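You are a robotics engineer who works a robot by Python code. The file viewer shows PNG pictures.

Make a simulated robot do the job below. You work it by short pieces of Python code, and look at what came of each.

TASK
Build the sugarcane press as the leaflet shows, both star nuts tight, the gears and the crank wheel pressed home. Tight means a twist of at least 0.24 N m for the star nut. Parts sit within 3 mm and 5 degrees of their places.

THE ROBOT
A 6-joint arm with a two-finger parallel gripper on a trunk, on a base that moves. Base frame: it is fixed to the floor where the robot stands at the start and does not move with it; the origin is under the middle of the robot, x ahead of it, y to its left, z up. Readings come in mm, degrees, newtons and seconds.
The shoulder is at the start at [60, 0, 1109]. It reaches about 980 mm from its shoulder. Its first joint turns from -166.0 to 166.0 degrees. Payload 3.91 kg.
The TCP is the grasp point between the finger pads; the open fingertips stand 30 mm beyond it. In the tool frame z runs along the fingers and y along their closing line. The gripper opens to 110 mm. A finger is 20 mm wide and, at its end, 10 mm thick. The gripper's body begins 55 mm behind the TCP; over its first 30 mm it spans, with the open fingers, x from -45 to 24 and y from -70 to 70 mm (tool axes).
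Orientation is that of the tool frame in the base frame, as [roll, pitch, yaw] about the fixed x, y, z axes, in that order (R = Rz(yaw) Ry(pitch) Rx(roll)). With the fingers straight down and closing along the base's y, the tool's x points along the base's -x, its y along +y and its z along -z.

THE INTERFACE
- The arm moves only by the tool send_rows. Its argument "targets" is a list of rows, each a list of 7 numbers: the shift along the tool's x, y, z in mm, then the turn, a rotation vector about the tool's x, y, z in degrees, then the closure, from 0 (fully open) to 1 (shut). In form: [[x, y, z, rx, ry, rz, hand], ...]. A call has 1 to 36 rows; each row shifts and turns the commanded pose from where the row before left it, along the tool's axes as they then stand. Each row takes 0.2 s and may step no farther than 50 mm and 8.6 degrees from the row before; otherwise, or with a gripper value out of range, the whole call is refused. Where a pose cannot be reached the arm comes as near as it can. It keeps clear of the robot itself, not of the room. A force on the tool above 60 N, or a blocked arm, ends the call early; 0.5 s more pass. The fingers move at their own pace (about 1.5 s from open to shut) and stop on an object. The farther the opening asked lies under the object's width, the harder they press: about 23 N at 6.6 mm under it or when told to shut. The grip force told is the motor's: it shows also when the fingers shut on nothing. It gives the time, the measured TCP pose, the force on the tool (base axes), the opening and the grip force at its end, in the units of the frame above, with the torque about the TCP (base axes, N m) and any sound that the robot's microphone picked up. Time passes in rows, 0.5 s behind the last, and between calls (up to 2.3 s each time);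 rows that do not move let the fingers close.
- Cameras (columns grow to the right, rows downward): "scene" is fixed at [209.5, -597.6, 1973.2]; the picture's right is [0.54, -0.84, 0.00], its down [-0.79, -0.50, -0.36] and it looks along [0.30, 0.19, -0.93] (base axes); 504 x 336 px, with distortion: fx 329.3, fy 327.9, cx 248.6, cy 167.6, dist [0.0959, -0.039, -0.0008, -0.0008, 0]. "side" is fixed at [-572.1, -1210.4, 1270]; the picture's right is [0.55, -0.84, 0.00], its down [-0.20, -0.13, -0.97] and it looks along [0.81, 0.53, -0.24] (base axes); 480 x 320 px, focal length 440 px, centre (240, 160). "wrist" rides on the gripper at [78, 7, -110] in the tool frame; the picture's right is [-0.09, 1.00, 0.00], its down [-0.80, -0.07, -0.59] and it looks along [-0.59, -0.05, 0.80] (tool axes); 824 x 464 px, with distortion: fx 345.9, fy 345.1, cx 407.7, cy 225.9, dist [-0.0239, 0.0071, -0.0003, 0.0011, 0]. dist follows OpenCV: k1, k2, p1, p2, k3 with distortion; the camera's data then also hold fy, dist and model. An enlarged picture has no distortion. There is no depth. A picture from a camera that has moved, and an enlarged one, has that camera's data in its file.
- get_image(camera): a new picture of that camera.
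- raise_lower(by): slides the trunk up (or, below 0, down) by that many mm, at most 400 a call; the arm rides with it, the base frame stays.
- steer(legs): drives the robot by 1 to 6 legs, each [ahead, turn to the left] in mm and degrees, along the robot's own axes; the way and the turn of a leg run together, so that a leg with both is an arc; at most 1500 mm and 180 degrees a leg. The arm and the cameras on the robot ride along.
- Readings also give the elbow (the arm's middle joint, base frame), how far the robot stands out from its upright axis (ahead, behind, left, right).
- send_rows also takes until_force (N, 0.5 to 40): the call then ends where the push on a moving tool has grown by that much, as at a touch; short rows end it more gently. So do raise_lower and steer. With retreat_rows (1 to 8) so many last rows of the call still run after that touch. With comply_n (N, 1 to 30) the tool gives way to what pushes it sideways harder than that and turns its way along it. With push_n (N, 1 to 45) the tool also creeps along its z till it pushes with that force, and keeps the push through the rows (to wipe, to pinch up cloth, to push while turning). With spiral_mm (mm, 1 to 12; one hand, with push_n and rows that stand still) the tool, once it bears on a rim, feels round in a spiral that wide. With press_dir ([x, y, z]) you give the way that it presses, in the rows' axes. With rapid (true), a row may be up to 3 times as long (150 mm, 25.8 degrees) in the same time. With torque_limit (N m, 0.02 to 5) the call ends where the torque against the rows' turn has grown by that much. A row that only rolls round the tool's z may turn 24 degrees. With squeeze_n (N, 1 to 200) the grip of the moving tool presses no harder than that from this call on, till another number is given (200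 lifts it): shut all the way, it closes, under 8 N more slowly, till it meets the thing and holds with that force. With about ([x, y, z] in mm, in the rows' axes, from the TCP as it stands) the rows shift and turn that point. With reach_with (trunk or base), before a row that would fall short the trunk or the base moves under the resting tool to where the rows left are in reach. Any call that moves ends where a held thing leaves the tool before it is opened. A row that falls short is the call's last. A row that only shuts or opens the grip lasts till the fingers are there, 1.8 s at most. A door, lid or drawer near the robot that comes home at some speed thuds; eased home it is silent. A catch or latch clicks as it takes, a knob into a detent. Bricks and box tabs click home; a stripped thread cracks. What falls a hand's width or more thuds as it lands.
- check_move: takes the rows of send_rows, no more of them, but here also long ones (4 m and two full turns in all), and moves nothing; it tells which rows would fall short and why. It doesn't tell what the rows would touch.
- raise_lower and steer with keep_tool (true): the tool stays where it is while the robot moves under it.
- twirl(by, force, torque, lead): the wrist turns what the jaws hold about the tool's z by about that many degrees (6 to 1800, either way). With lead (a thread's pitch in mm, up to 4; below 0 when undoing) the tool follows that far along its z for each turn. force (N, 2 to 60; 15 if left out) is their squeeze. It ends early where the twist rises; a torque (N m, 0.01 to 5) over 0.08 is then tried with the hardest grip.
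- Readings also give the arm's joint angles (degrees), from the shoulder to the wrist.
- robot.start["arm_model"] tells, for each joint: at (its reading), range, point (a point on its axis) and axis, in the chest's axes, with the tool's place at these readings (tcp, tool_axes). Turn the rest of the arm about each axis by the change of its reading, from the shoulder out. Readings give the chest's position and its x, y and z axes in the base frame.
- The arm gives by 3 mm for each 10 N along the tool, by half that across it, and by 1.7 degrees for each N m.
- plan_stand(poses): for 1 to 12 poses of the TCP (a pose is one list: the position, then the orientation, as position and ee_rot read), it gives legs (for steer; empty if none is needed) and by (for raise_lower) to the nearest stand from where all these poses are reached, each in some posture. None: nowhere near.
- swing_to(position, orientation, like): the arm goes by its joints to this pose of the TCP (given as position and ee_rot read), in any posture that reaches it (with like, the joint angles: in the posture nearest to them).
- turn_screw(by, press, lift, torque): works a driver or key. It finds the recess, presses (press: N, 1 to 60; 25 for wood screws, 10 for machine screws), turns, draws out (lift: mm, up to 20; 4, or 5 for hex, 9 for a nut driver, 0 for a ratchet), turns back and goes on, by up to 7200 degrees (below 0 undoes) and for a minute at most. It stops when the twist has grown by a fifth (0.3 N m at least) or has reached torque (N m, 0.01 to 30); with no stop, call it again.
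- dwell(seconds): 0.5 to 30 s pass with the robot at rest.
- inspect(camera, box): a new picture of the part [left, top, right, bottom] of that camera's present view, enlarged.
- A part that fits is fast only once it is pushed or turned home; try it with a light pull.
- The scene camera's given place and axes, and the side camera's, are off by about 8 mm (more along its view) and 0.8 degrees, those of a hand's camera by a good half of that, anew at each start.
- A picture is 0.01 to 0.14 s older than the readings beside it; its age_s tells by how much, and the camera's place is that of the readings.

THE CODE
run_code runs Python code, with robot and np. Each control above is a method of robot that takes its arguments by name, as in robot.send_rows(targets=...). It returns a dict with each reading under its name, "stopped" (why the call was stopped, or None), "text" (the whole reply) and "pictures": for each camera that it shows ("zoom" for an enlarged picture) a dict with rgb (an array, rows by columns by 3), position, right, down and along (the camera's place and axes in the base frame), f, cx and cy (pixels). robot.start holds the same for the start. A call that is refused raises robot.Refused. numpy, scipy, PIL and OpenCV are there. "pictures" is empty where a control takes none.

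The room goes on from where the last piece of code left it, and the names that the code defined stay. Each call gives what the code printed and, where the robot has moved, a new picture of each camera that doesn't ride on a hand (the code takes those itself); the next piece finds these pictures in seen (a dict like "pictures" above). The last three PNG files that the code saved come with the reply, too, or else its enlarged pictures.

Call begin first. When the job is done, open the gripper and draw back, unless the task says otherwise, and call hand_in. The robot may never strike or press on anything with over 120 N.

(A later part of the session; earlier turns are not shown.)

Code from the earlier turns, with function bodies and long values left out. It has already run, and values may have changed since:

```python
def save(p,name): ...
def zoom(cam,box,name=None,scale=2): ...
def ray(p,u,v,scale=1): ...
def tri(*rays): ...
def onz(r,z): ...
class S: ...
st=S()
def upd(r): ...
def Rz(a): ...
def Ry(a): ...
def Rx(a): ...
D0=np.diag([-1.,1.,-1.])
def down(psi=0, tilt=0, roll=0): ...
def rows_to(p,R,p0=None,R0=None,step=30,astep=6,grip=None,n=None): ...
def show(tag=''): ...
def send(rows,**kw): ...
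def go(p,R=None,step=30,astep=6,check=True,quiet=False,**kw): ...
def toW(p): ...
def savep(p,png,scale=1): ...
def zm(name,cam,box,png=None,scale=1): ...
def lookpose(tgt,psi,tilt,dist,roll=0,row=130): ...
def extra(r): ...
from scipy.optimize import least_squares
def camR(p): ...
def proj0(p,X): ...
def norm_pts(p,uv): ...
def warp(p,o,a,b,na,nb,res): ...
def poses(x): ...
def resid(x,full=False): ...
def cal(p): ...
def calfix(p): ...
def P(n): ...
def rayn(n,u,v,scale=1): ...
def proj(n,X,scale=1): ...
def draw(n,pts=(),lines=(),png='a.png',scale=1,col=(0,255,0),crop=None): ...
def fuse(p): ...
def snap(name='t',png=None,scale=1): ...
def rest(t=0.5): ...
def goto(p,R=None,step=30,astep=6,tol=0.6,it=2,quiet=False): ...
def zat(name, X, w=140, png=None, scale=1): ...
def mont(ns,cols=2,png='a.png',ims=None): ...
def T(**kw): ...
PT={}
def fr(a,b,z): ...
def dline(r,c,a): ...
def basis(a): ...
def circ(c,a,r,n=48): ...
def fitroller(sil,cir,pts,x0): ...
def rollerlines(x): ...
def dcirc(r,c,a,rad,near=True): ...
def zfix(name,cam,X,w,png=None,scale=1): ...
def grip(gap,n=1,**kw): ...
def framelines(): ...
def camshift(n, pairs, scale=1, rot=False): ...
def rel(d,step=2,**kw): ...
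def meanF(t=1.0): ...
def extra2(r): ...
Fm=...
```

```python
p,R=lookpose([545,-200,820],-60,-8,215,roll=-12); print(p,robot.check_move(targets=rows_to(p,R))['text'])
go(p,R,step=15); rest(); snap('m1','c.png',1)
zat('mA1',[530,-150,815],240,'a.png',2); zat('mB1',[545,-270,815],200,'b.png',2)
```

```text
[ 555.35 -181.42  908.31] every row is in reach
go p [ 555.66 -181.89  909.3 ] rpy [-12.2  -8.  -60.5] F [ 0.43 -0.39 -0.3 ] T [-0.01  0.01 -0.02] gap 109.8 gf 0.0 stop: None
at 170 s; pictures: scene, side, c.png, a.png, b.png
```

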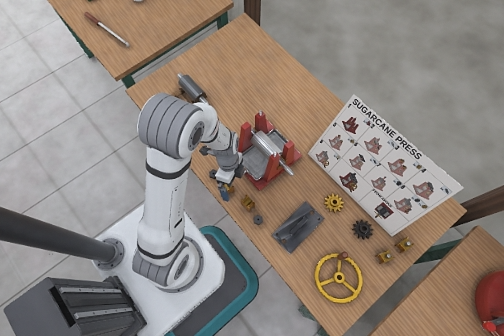

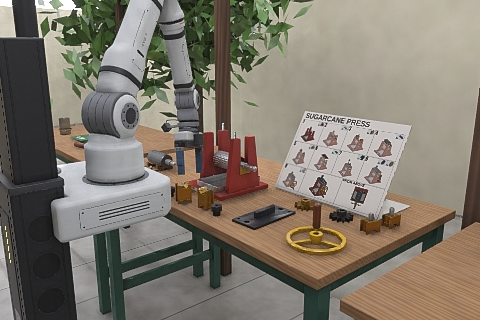

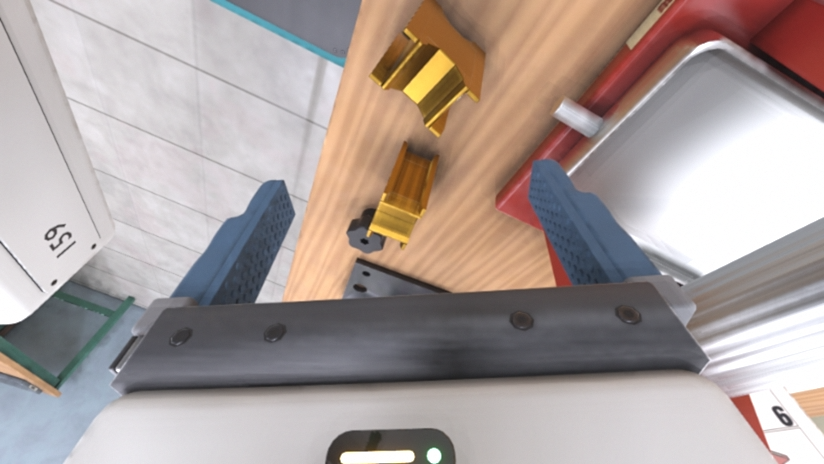

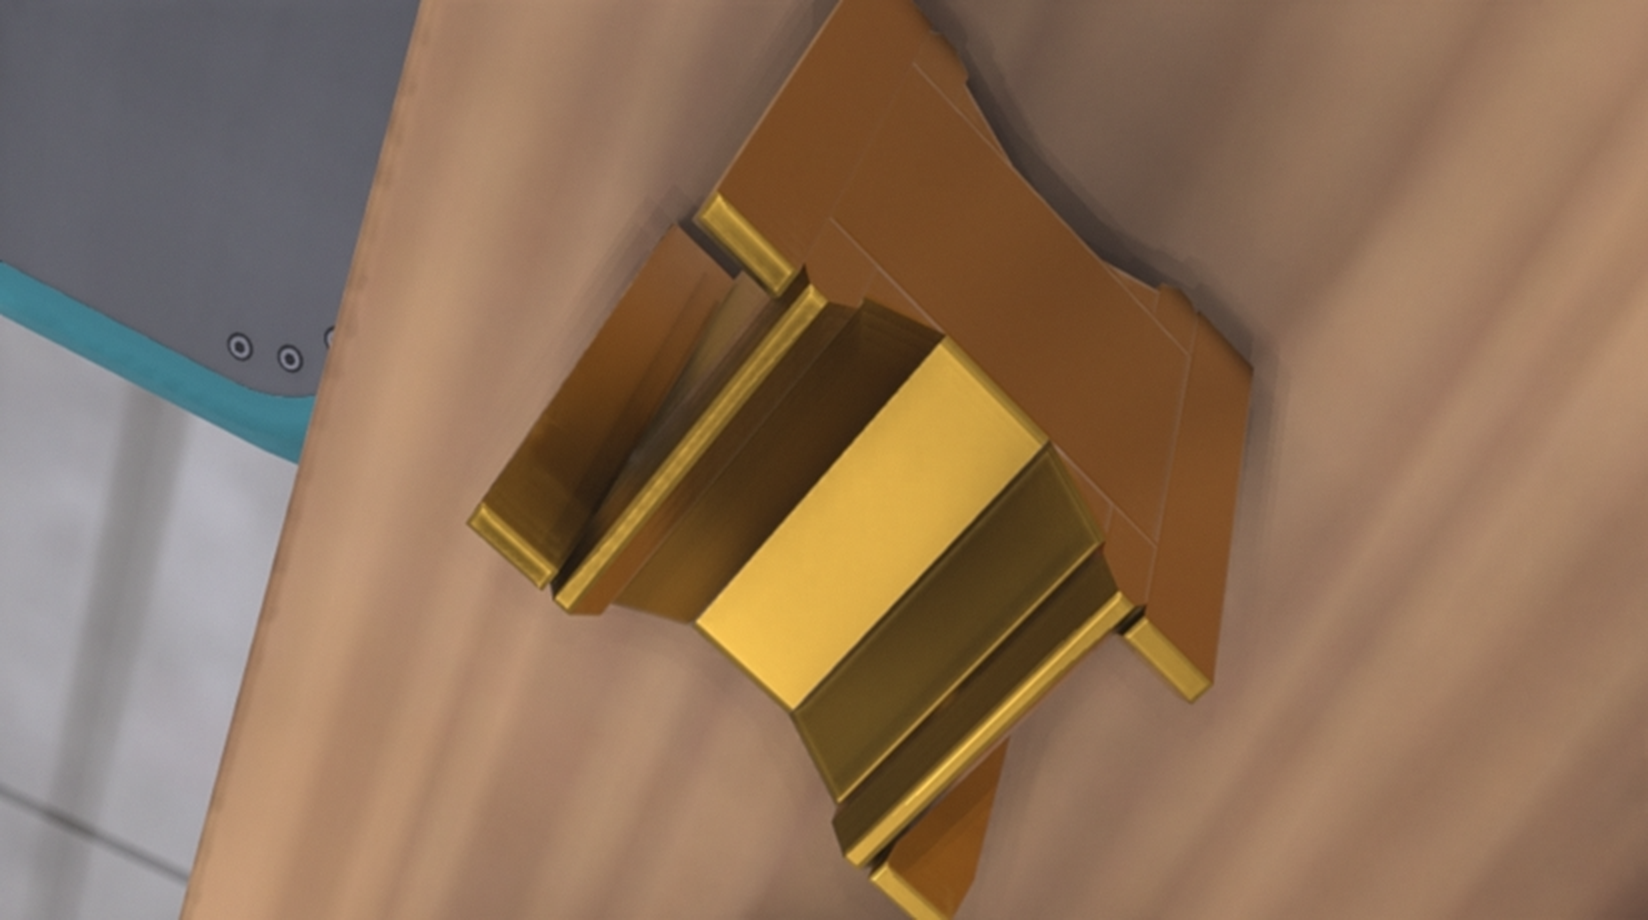

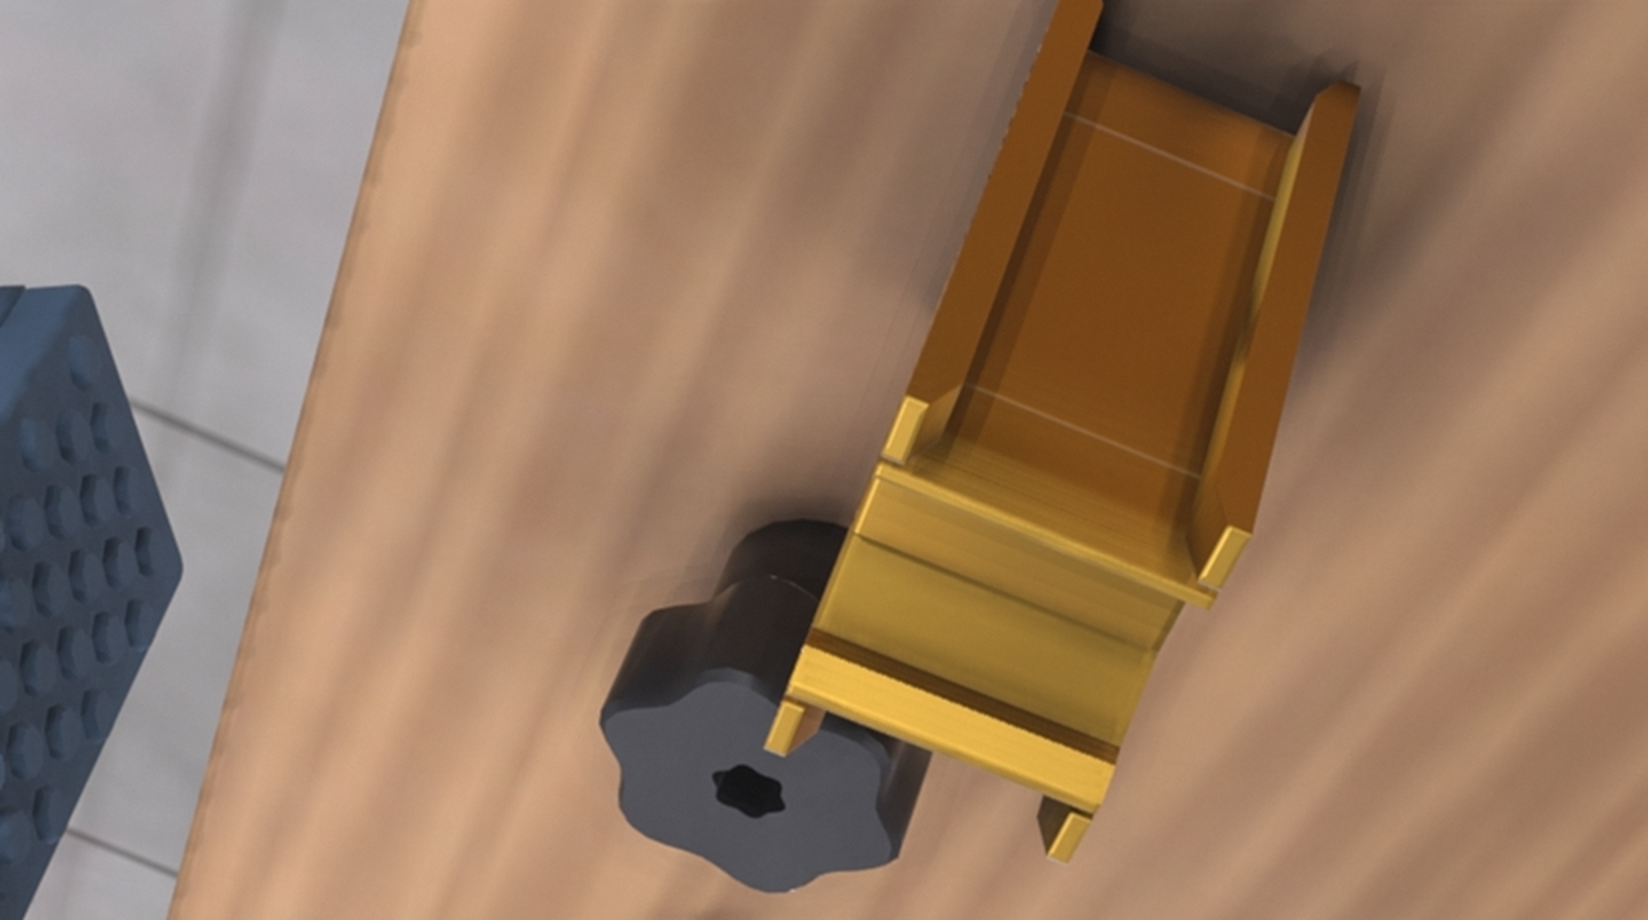

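```python
obs={'A nr':dict(mA0=(483,122),mA1=(467,522)),'A nl':dict(mA0=(828,199),mA1=(719,192)),'A fl':dict(mA0=(645,751),mA1=(1214,685)),
'As nr':dict(mA0=(398,346),mA1=(696,623)),'As nl':dict(mA0=(710,416),mA1=(944,337)),'As fr':dict(mA0=(368,463),mA1=(792,712)),'As fl':dict(mA0=(672,532),mA1=(1049,443)),
'B nr':dict(mB0=(698,355),mB1=(765,747)),'B nl':dict(mB0=(1212,283),mB1=(908,398)),'B fl':dict(mB0=(1266,602),mB1=(1252,535)),'B fr':dict(mB0=(776,668),mB1=(1067,863)),'B flb':dict(mB0=(1312,450),mB1=(1361,88)),
'nutR':dict(mB0=(360,371),mB1=(749,791))}
for k,o in obs.items():
    X,e=T(**o); PT[k]=X; print(k,X,e)
zt=np.mean([PT[k][2] for k in ('A nr','A nl','A fl')]); PT['A fr']=onz(rayn('mA0',329,685,2),zt); print(PT['A fr'])
for b in 'AB':
    Q={k:PT[b+' '+k] for k in ('nr','nl','fl','fr')}; c=np.mean(list(Q.values()),0)
    du=(Q['fl']+Q['fr']-Q['nl']-Q['nr'])/2; dv=(Q['nl']+Q['fl']-Q['nr']-Q['fr'])/2
    print(b,c,np.linalg.norm(du),np.degrees(np.arctan2(du[1],du[0])),np.linalg.norm(dv),np.degrees(np.arctan2(-dv[0],dv[1])))
def vert(n,uv,X,scale=2):
    o,d=rayn(n,*uv,scale); t=((X-o)[:2]@d[:2])/(d[:2]@d[:2]); return o+t*d
print(vert('mA1',(1252,370),PT['A fl']),vert('mB0',(1270,205),PT['B nl']),vert('mB1',(1361,88),PT['B fl']))
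print('nutL',onz(rayn('mA0',1332,311,2),PT['nutR'][2]))
for uv in [(455,226),(792,305),(355,596),(676,667)]: print(onz(rayn('mA0',*uv,2),zt))
for uv in [(506,126),(803,197)]: print(onz(rayn('mA0',*uv,2),zt))
```

```text
A nr [ 514.13 -167.12  842.56] [0.62, 0.62]
A nl [ 522.28 -139.53  842.63] [0.85, 0.85]
A fl [ 566.1  -152.53  842.79] [0.76, 0.76]
As nr [ 531.31 -172.06  830.81] [0.73, 0.73]
As nl [ 539.27 -144.85  831.14] [0.71, 0.71]
As fr [ 540.91 -174.81  831.25] [0.69, 0.69]
As fl [ 549.04 -147.76  831.14] [0.76, 0.76]
B nr [ 548.59 -278.29  842.21] [0.55, 0.55]
B nl [ 545.86 -232.31  842.8 ] [0.63, 0.63]
B fl [ 574.46 -230.62  842.49] [0.57, 0.57]
B fr [ 577.48 -276.73  841.9 ] [0.45, 0.45]
B flb [ 573.94 -230.74  780.55] [1.05, 1.05]
nutR [ 551.9  -324.24  810.95] [0.44, 0.44]
[ 557.5  -180.    842.66]
A [ 540.   -159.79  842.66] 45.47538953123571 -16.53317788828393 28.775539954964472 -16.914367260368543
B [ 561.6  -254.49  842.35] 28.791414681760333 3.228192970096145 46.13791960916313 3.5715627888916677
[ 566.52 -152.34  782.64] [ 545.37 -232.79  779.41] [ 574.89 -230.51  781.19]
nutL [535.39 -81.46 810.95]
[ 521.08 -169.23  842.66]
[ 529.3  -141.82  842.66]
[ 550.03 -177.65  842.66]
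[ 558.19 -150.09  842.66]
[ 513.96 -165.21  842.66]
[ 521.13 -141.41  842.66]
at 170 s; pictures: none, as the robot has not moved
```

```python
def blocklines(c,yaw,H=61.5,R=None):
    # c: centre of the top; long side along the turned u axis
    R=Rz(yaw) if R is None else R; L=[]
    for z in (0,-H):
        L.append(np.array([[-23,-14.4,z],[23,-14.4,z],[23,14.4,z],[-23,14.4,z],[-23,-14.4,z]])@R.T+c)
    for a in (-23,23):
        for b in (-14.4,14.4): L.append(np.array([[a,b,0],[a,b,-H]])@R.T+c)
    return L
A=np.array([540.0,-159.8,842.5]); Ay=-16.7
B=np.array([561.6,-254.5,842.5]); By=3.4-90
go([550,-165,905],down(Ay),step=15); grip(52)
goto([A[0],A[1],890],down(Ay))
zat('t',A+[0,0,-20],300); draw('t',lines=blocklines(A,Ay),scale=2);
```

```text
go p [ 550.76 -164.15  905.  ] rpy [ -0.2  -0.1 -16.5] F [-0.24  0.45  0.5 ] T [0.01 0.01 0.  ] gap 109.8 gf 0.2 stop: None
   >> mean force: [0.03, 0.36, -0.09]
grip p [ 550.92 -163.99  905.4 ] rpy [ -0.2  -0.1 -16.5] F [ 0.49 -0.58 -0.9 ] T [ 0.01 -0.01  0.  ] gap 51.7 gf 0.1 stop: None
at p [ 539.28 -159.34  889.02] rpy [ -0.1   -0.05 -16.54] F [-0.1  -0.03  0.4 ] T [-0.01  0.01  0.02] gap 51.7 gf 0.1 stop: None
at 176 s; pictures: scene, side, a.png
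```

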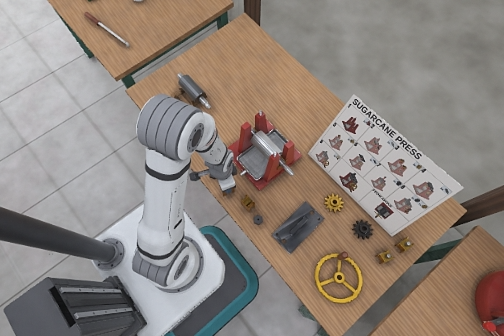

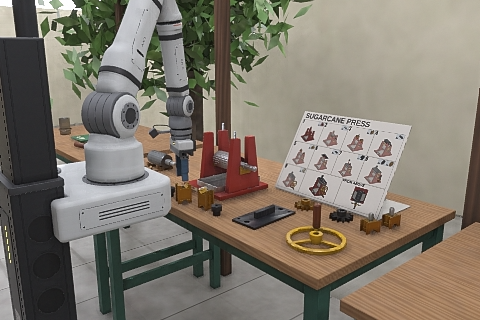

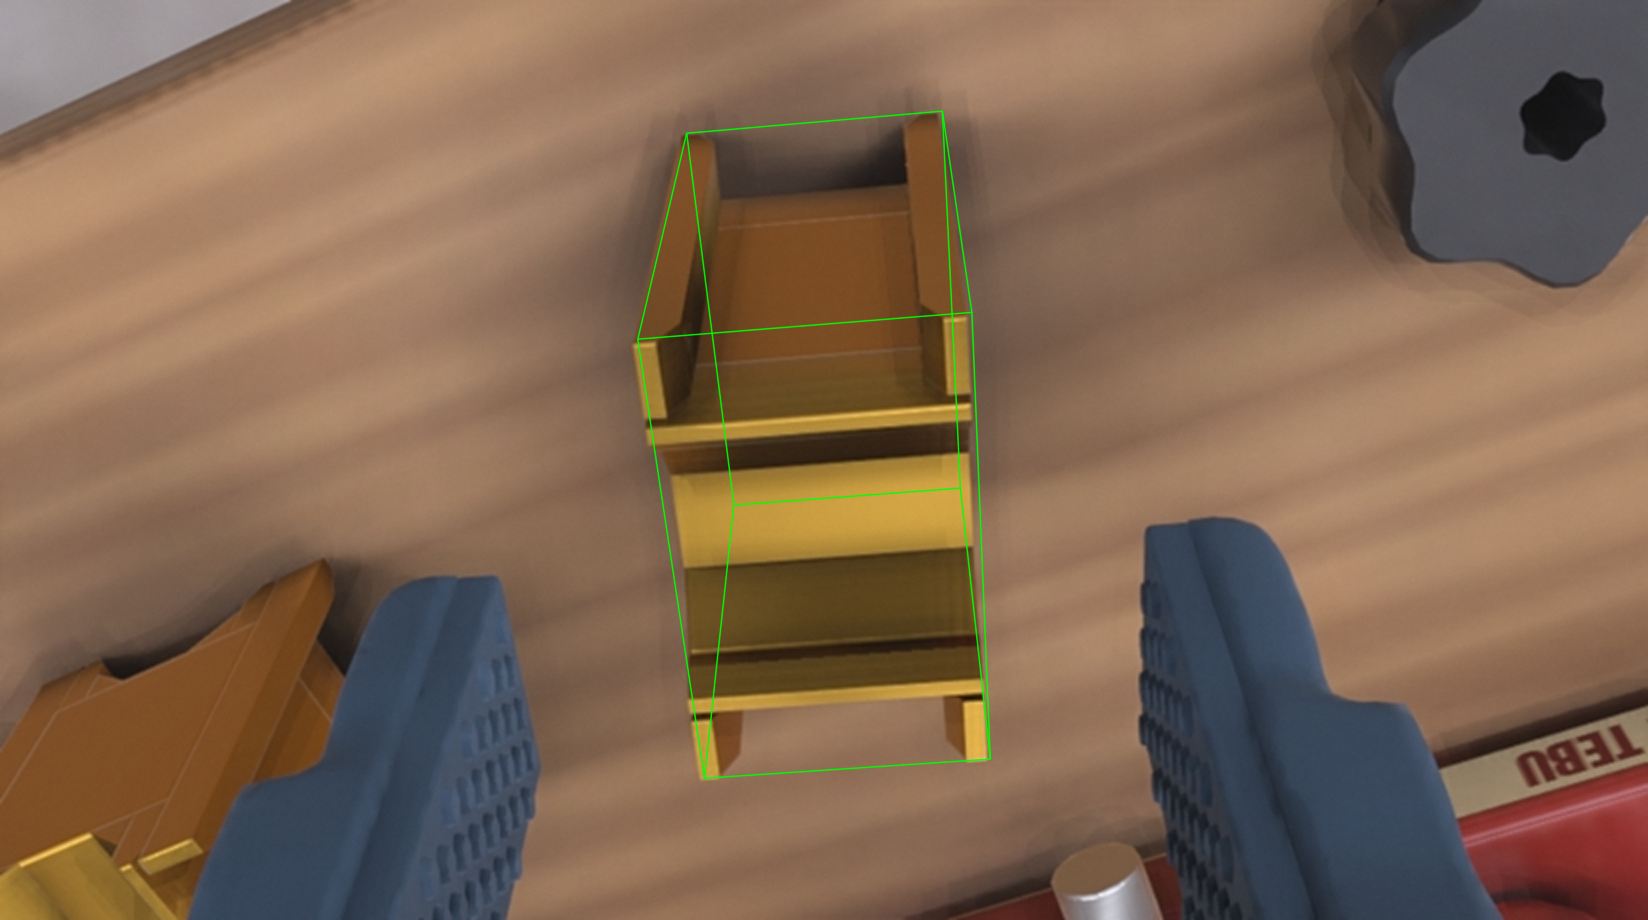

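```python
r=go([A[0]+0.2,A[1]-0.1,846.5],down(Ay),step=8,until_force=5); rest(); show()
assert not r['stopped']
grip(0); meanF(); pg=st.p.copy(); Rg=st.R.copy()
zm('bA0','wrist',[290,120,530,255])
rel([0,0,25],step=5); meanF()
zm('bA1','wrist',[270,110,550,300])
inh=Rg.T@(A-pg); print('block top in tool',inh)
draw('bA1',lines=blocklines(st.p+st.R@inh,0,R=st.R@D0),scale=2);
```

```text
go p [ 540.18 -159.64  846.9 ] rpy [  0.3  -0.3 -16.6] F [ 0.16  0.15 -0.2 ] T [-0.02  0.    0.05] gap 51.7 gf 0.0 stop: None
 p [ 539.79 -158.42  846.24] rpy [  0.36  -0.21 -16.56] F [-0.19 -0.06 -0.1 ] T [-0.03  0.02  0.03] gap 51.7 gf 0.1 stop: None
   >> mean force: [0.0, 0.24, 0.49]
grip p [ 540.27 -159.61  846.9 ] rpy [  0.3  -0.1 -16.5] F [-0.12  0.07  0.9 ] T [-0.06  0.03 -0.01] gap 28.7 gf 23.1 stop: None
  p [ 539.79 -158.4   846.09] Fmean [-0.12  0.49  1.29] T [-0.03  0.    0.  ] gap 28.7
rel p [ 540.34 -159.49  871.7 ] rpy [  0.4  -0.2 -16.6] F [-0.85  0.05  0.7 ] T [-0.01  0.01  0.  ] gap 0.0 gf 18.3 stop: None
  p [ 540.35 -158.91  872.9 ] Fmean [ 0.16  0.03 -0.03] T [ 0.04  0.   -0.01] gap 0.0
block top in tool [-0.59 -1.3   3.58]
at 183 s; pictures: scene, side, a.png
```

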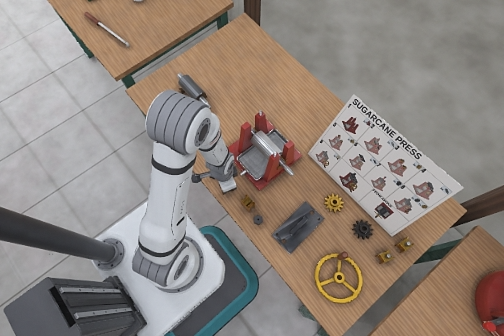

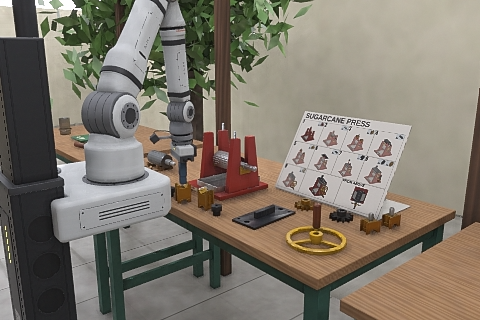

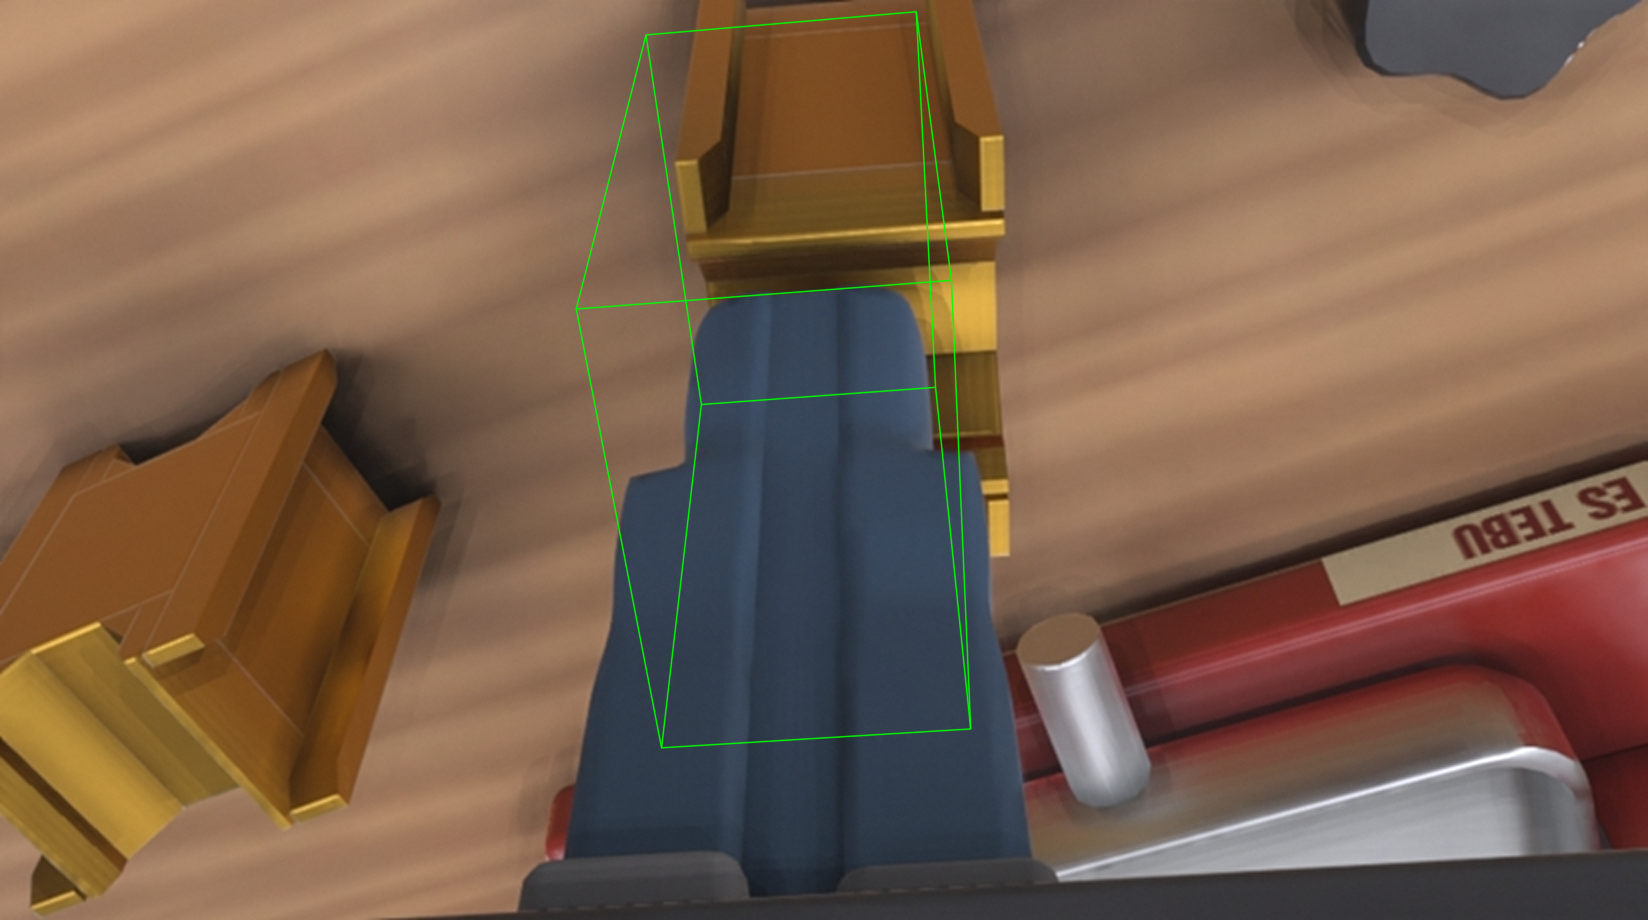

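```python
print(st.last['text'])
rel([0,0,18],step=6); grip(52); rest()
zat('t',A+[0,0,-20],300); draw('t',lines=blocklines(A,Ay),scale=2);
draw('bA0',lines=blocklines(A,Ay),scale=2,png='b.png');
```

```text
clock: 183.2
position: [470.2, -310.5, 871.6]
ee_rot: [179.7, 0.3, 146.5]
ft_force: [0.3, 0.3, 0.0]
mean force: [0.16, -0.02, -0.03]
wrist_torque: [0.04, -0.01, -0.01]
finger_gap: 0.0
gripper_force: 17.6
joint angles: [-24.8, 29.0, 0.0, 144.3, 0.8, 6.3, 40.1]
elbow: [387.8, -320.3, 1439.5]
trunk travel left (down, up): [-534.0, 76.0]
robot x, y, heading: [101.3, -331.9, -17.3]
stands out: [392.0, 260.0, 263.0, 263.0]
chest position: [107.1, -333.2, 1109.5]
chest axes: [[0.9543, -0.2987, -0.0001], [0.2987, 0.9543, 0.0], [0.0001, 0.0, 1.0]]
   >> stopped in row 2: the held thing left the tool; the commanded pose is now the measured one
rel p [ 540.82 -159.34  871.6 ] rpy [  0.3  -0.2 -16.7] F [ 0.28 -0.23  0.4 ] T [ 0.    0.   -0.02] gap 0.0 gf 18.2 stop: stopped in row 2: the held thing left the tool; the commanded pose is now the measured one
   >> mean force: [0.19, -0.08, 0.2]
grip p [ 540.24 -159.52  871.6 ] rpy [  0.3  -0.3 -16.7] F [-0.15  0.16 -0.7 ] T [-0.03  0.03 -0.02] gap 51.4 gf 0.0 stop: None
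at 186 s; pictures: scene, side, a.png, b.png
```

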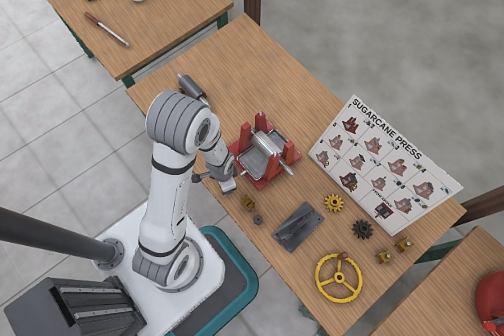

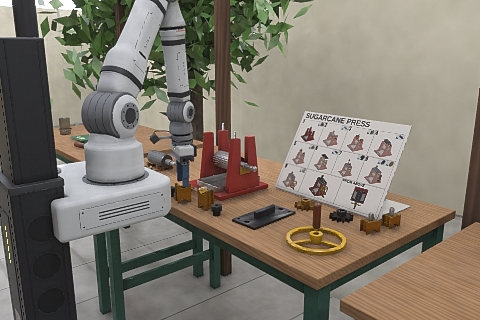

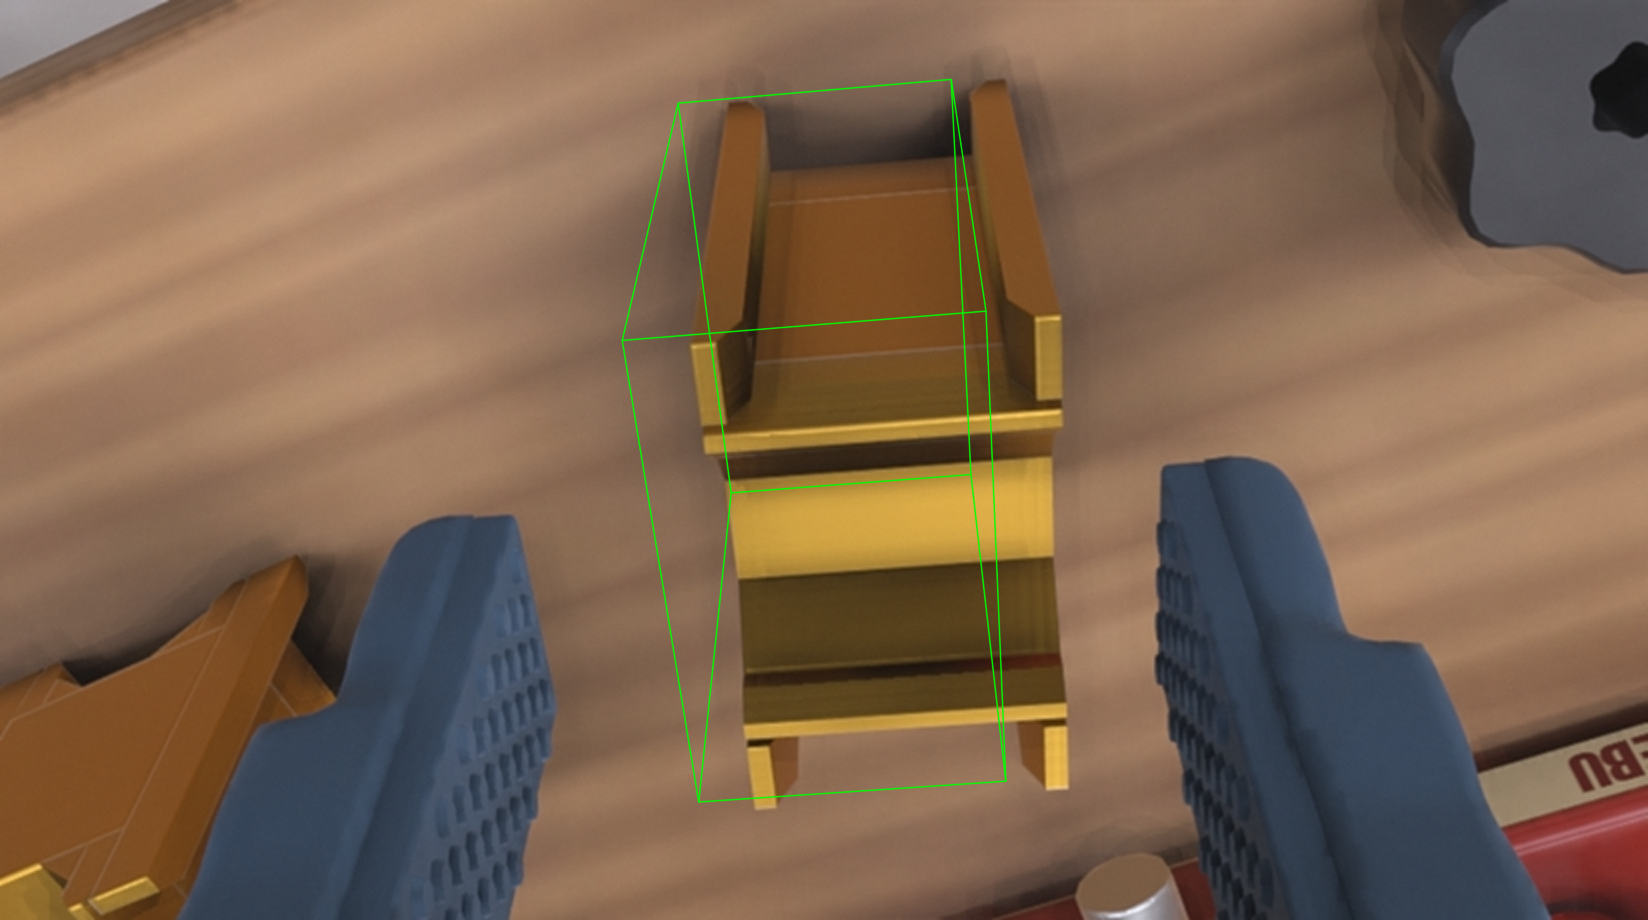

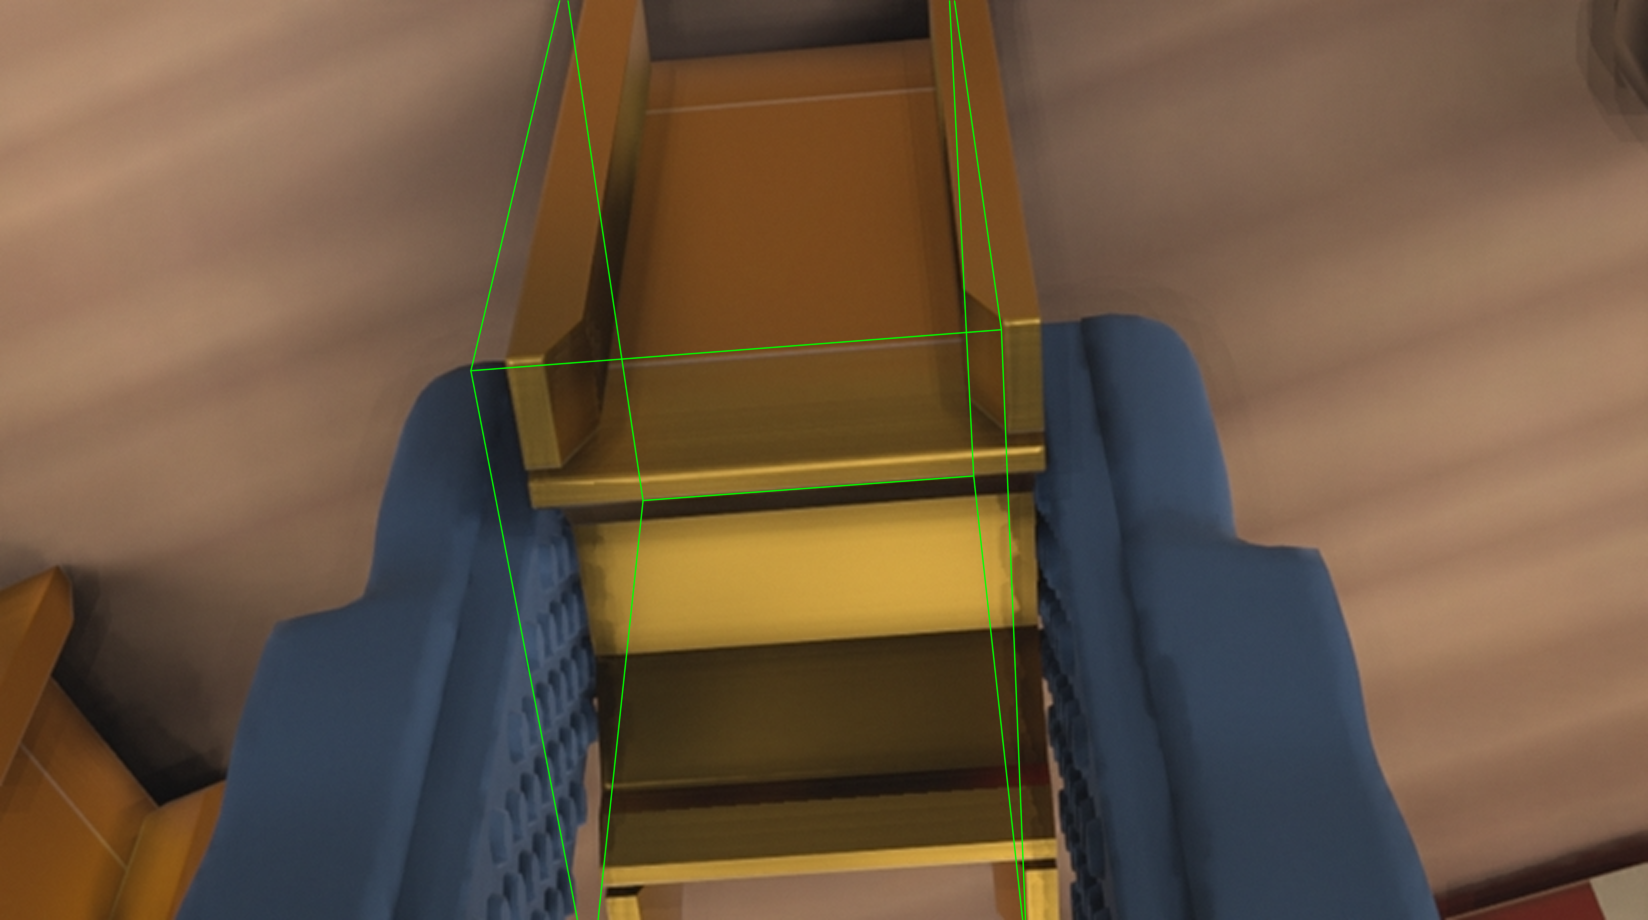

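```python
def fitblock(n,top,c0,yaw0,scale=2):
    # top: pixel of the outer flange corners (-a,-b),(-a,+b),(+a,+b),(+a,-b) or None
    loc=np.array([[-22.9,-14.4,0],[-22.9,14.4,0],[22.9,14.4,0],[22.9,-14.4,0]])
    Q=[(l,onz(rayn(n,*uv,scale),c0[2])) for l,uv in zip(loc,top) if uv is not None]
    s=least_squares(lambda x:np.concatenate([(Rz(x[2])@l)[:2]+x[:2]-q[:2] for l,q in Q]),[c0[0],c0[1],yaw0]); print(s.x,s.fun)
    return np.array([s.x[0],s.x[1],c0[2]]),s.x[2]
A,Ay=fitblock('t',[(692,344),(1061,315),(1068,789),(755,808)],A,Ay)
go([A[0],A[1],872],down(Ay)); rest()
r=go([A[0],A[1],832],down(Ay),step=8,until_force=5); rest(); show()
grip(0); meanF(); zm('bA0','wrist',[270,110,550,300],'a.png',2)
for i in range(4):
    rel([0,0,1.5]); meanF()
zm('bA1','wrist',[270,110,550,300],'b.png',2)
```

```text
[ 542.65 -154.74  -16.95] [ 0.36  0.1   0.32 -0.29 -0.48 -0.16 -0.2   0.35]
go p [ 542.77 -153.41  872.6 ] rpy [ -0.2   0.  -17.1] F [-0.05  0.51  0.2 ] T [ 0.    0.03 -0.03] gap 51.4 gf 0.1 stop: None
go p [ 544.19 -153.61  833.  ] rpy [ -0.1   0.1 -17.1] F [0.1  0.35 0.3 ] T [0.01 0.04 0.04] gap 51.4 gf 0.1 stop: None
 p [ 542.79 -154.01  831.61] rpy [ -0.06   0.09 -17.07] F [ 0.2   0.37 -0.2 ] T [-0.02  0.02  0.02] gap 51.4 gf 0.0 stop: None
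   >> mean force: [-0.07, -0.33, 0.65]
grip p [ 544.09 -153.64  833.  ] rpy [ -0.1   0.  -17. ] F [ 0.96 -0.75  1.8 ] T [ 0.16  0.06 -0.03] gap 28.9 gf 23.3 stop: None
  p [ 542.73 -153.96  831.31] Fmean [ 0.59 -0.25  1.94] T [ 0.11  0.05 -0.03] gap 28.9
rel p [ 544.36 -154.5   833.6 ] rpy [ -0.2   0.1 -17.1] F [-0.57  0.14 -2.9 ] T [ 0.   -0.04  0.  ] gap 28.9 gf 23.0 stop: None
  p [ 543.11 -154.09  832.08] Fmean [-0.05  0.11 -3.54] T [0.02 0.03 0.04] gap 28.9
rel p [ 544.03 -153.44  834.  ] rpy [ -0.1   0.  -17. ] F [ 0.04  0.22 -4.1 ] T [-0.04 -0.01  0.01] gap 28.9 gf 23.1 stop: None
  p [ 544.27 -154.38  834.55] Fmean [-0.27  0.02 -3.67] T [ 0.01 -0.02 -0.03] gap 28.9
rel p [ 543.28 -155.77  835.3 ] rpy [ -0.1   0.  -17. ] F [-0.62 -0.71 -3.6 ] T [ 0.05  0.01 -0.01] gap 28.9 gf 23.0 stop: None
  p [ 542.9  -154.61  835.53] Fmean [ 0.03  0.12 -3.67] T [ 0.   -0.01 -0.01] gap 28.9
rel p [ 544.29 -154.62  838.6 ] rpy [ -0.1   0.  -16.9] F [ 0.32  1.35 -3.7 ] T [ 0.01  0.   -0.04] gap 28.9 gf 22.8 stop: None
  p [ 544.18 -155.56  837.28] Fmean [-0.04  0.16 -3.31] T [ 0.03 -0.    0.03] gap 28.9
at 197 s; pictures: scene, side, a.png, b.png
```

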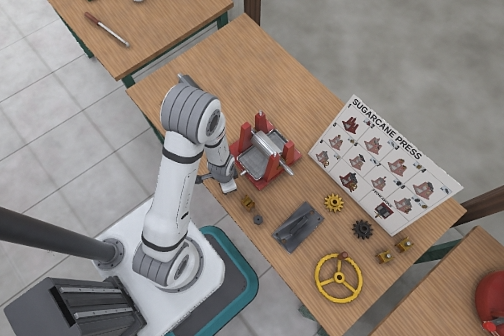

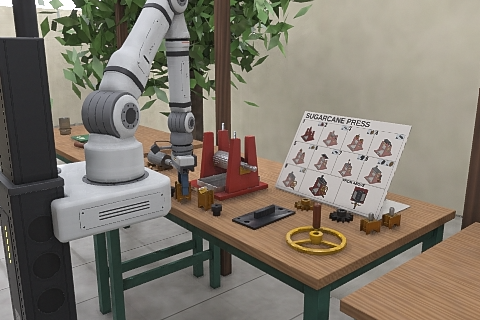

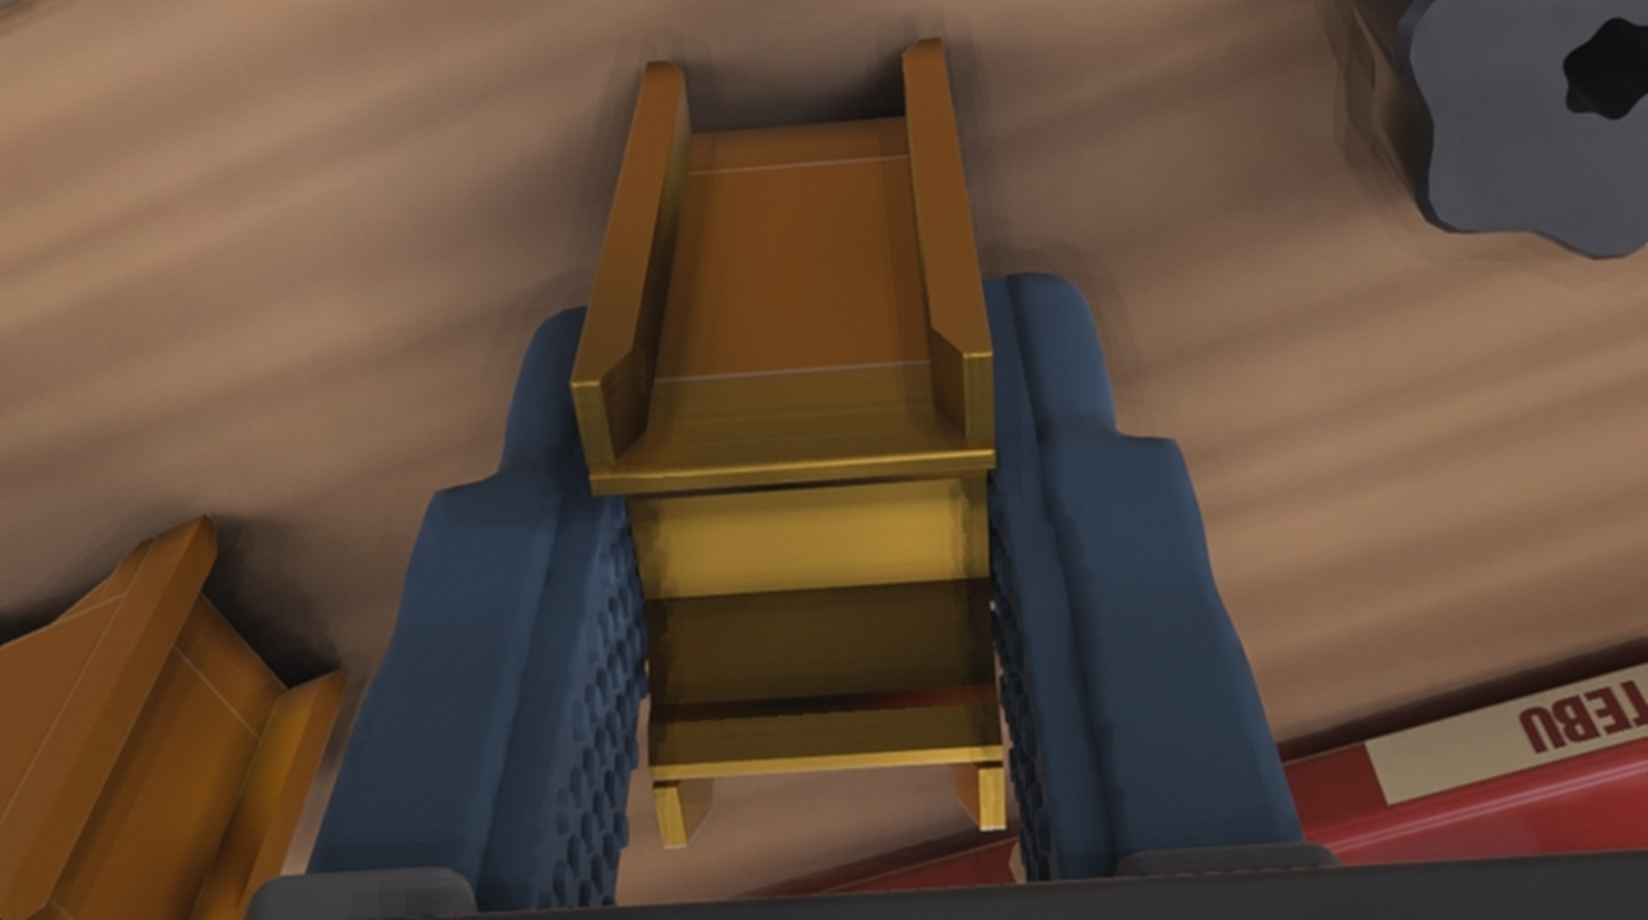

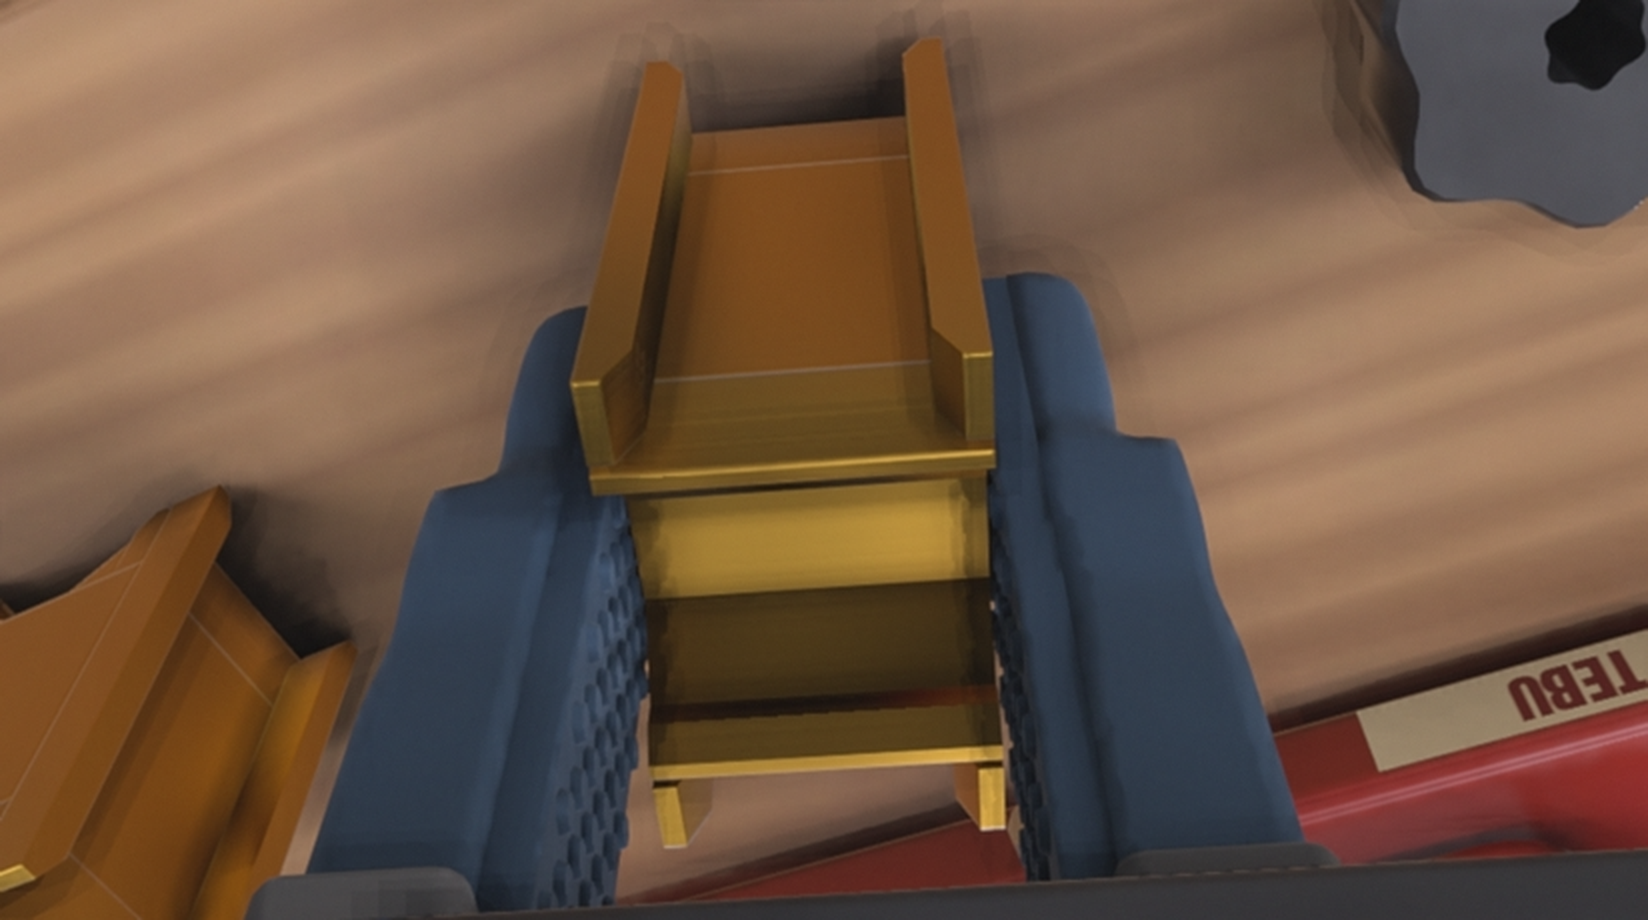

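```python
r=rel([0,0,-8],step=1,until_force=3); meanF(); rel([0,0,-1]); meanF()
grip(42); rest()
goto([st.p[0],st.p[1],839.3],st.R,it=0); 
grip(0); meanF(); zm('bA0','wrist',[270,110,550,300])
rel([0,0,4.5],step=1.5); meanF(); zm('bA1','wrist',[270,110,550,300])
meanF(6); zm('bA2','wrist',[270,110,550,300])
rows=[[1.5,0,0,0,0,0,1],[-3,0,0,0,0,0,1],[1.5,1.5,0,0,0,0,1],[0,-3,0,0,0,0,1],[0,1.5,-3,0,0,0,1],[0,0,3,0,0,0,1]]*2
send(rows); meanF(); zm('bA3','wrist',[270,110,550,300])
mont(['bA0','bA1','bA2','bA3'])
```

```text
>> stopped in row 8: the force on the tool changed by as much as was asked; the commanded pose now lies on the row's line, as far along as the tool got
rel p [ 544.24 -154.11  831.1 ] rpy [ -0.1   0.  -17. ] F [-0.15  0.48 -3.4 ] T [ 0.01 -0.03  0.  ] gap 28.9 gf 22.6 stop: stopped in row 8: the force on the tool changed by as much as was asked; the commanded pose now lies on the row's line, as far along as the tool got
  p [ 543.81 -155.09  832.27] Fmean [-0.54 -0.03 -2.67] T [-0.01 -0.01  0.01] gap 28.9
rel p [ 544.33 -154.08  831.1 ] rpy [ -0.   0. -17.] F [ 0.72 -0.3   2.1 ] T [ 0.1   0.06 -0.01] gap 28.9 gf 23.0 stop: None
  p [ 543.79 -155.13  832.19] Fmean [0.49 0.05 1.88] T [0.11 0.   0.03] gap 28.9
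   >> mean force: [0.01, 0.09, -0.42]
grip p [ 544.33 -154.08  830.9 ] rpy [ -0.1   0.  -17. ] F [-0.14  0.79 -0.3 ] T [-0.03 -0.02 -0.01] gap 41.9 gf 0.1 stop: None
at p [ 543.36 -154.14  837.82] rpy [ -0.07   0.03 -17.1 ] F [-0.35 -0.21 -0.1 ] T [0.   0.   0.03] gap 41.9 gf 0.2 stop: None
   >> mean force: [-0.36, -0.22, 0.14]
grip p [ 543.82 -153.09  839.3 ] rpy [ -0.    0.  -17.1] F [ 0.15 -0.16  0.3 ] T [0.06 0.07 0.01] gap 28.9 gf 23.0 stop: None
  p [ 543.37 -154.12  837.59] Fmean [-0.19 -0.    0.43] T [ 0.04  0.02 -0.01] gap 28.9
rel p [ 544.27 -154.21  840.2 ] rpy [ -0.    0.  -17.1] F [-0.21 -0.69 -4.  ] T [ 0.    0.   -0.02] gap 28.9 gf 23.0 stop: None
  p [ 543.25 -154.59  841.32] Fmean [-0.05  0.11 -3.72] T [ 0.03 -0.   -0.01] gap 28.9
  p [ 543.25 -154.59  841.24] Fmean [ 0.03 -0.11 -3.49] T [ 0.03 -0.01  0.01] gap 28.9
  p [ 542.89 -154.3   841.39] Fmean [-0.08 -0.11 -3.32] T [ 0.01 -0.01  0.03] gap 28.9
tile 824 460
at 218 s; pictures: scene, side, a.png
```

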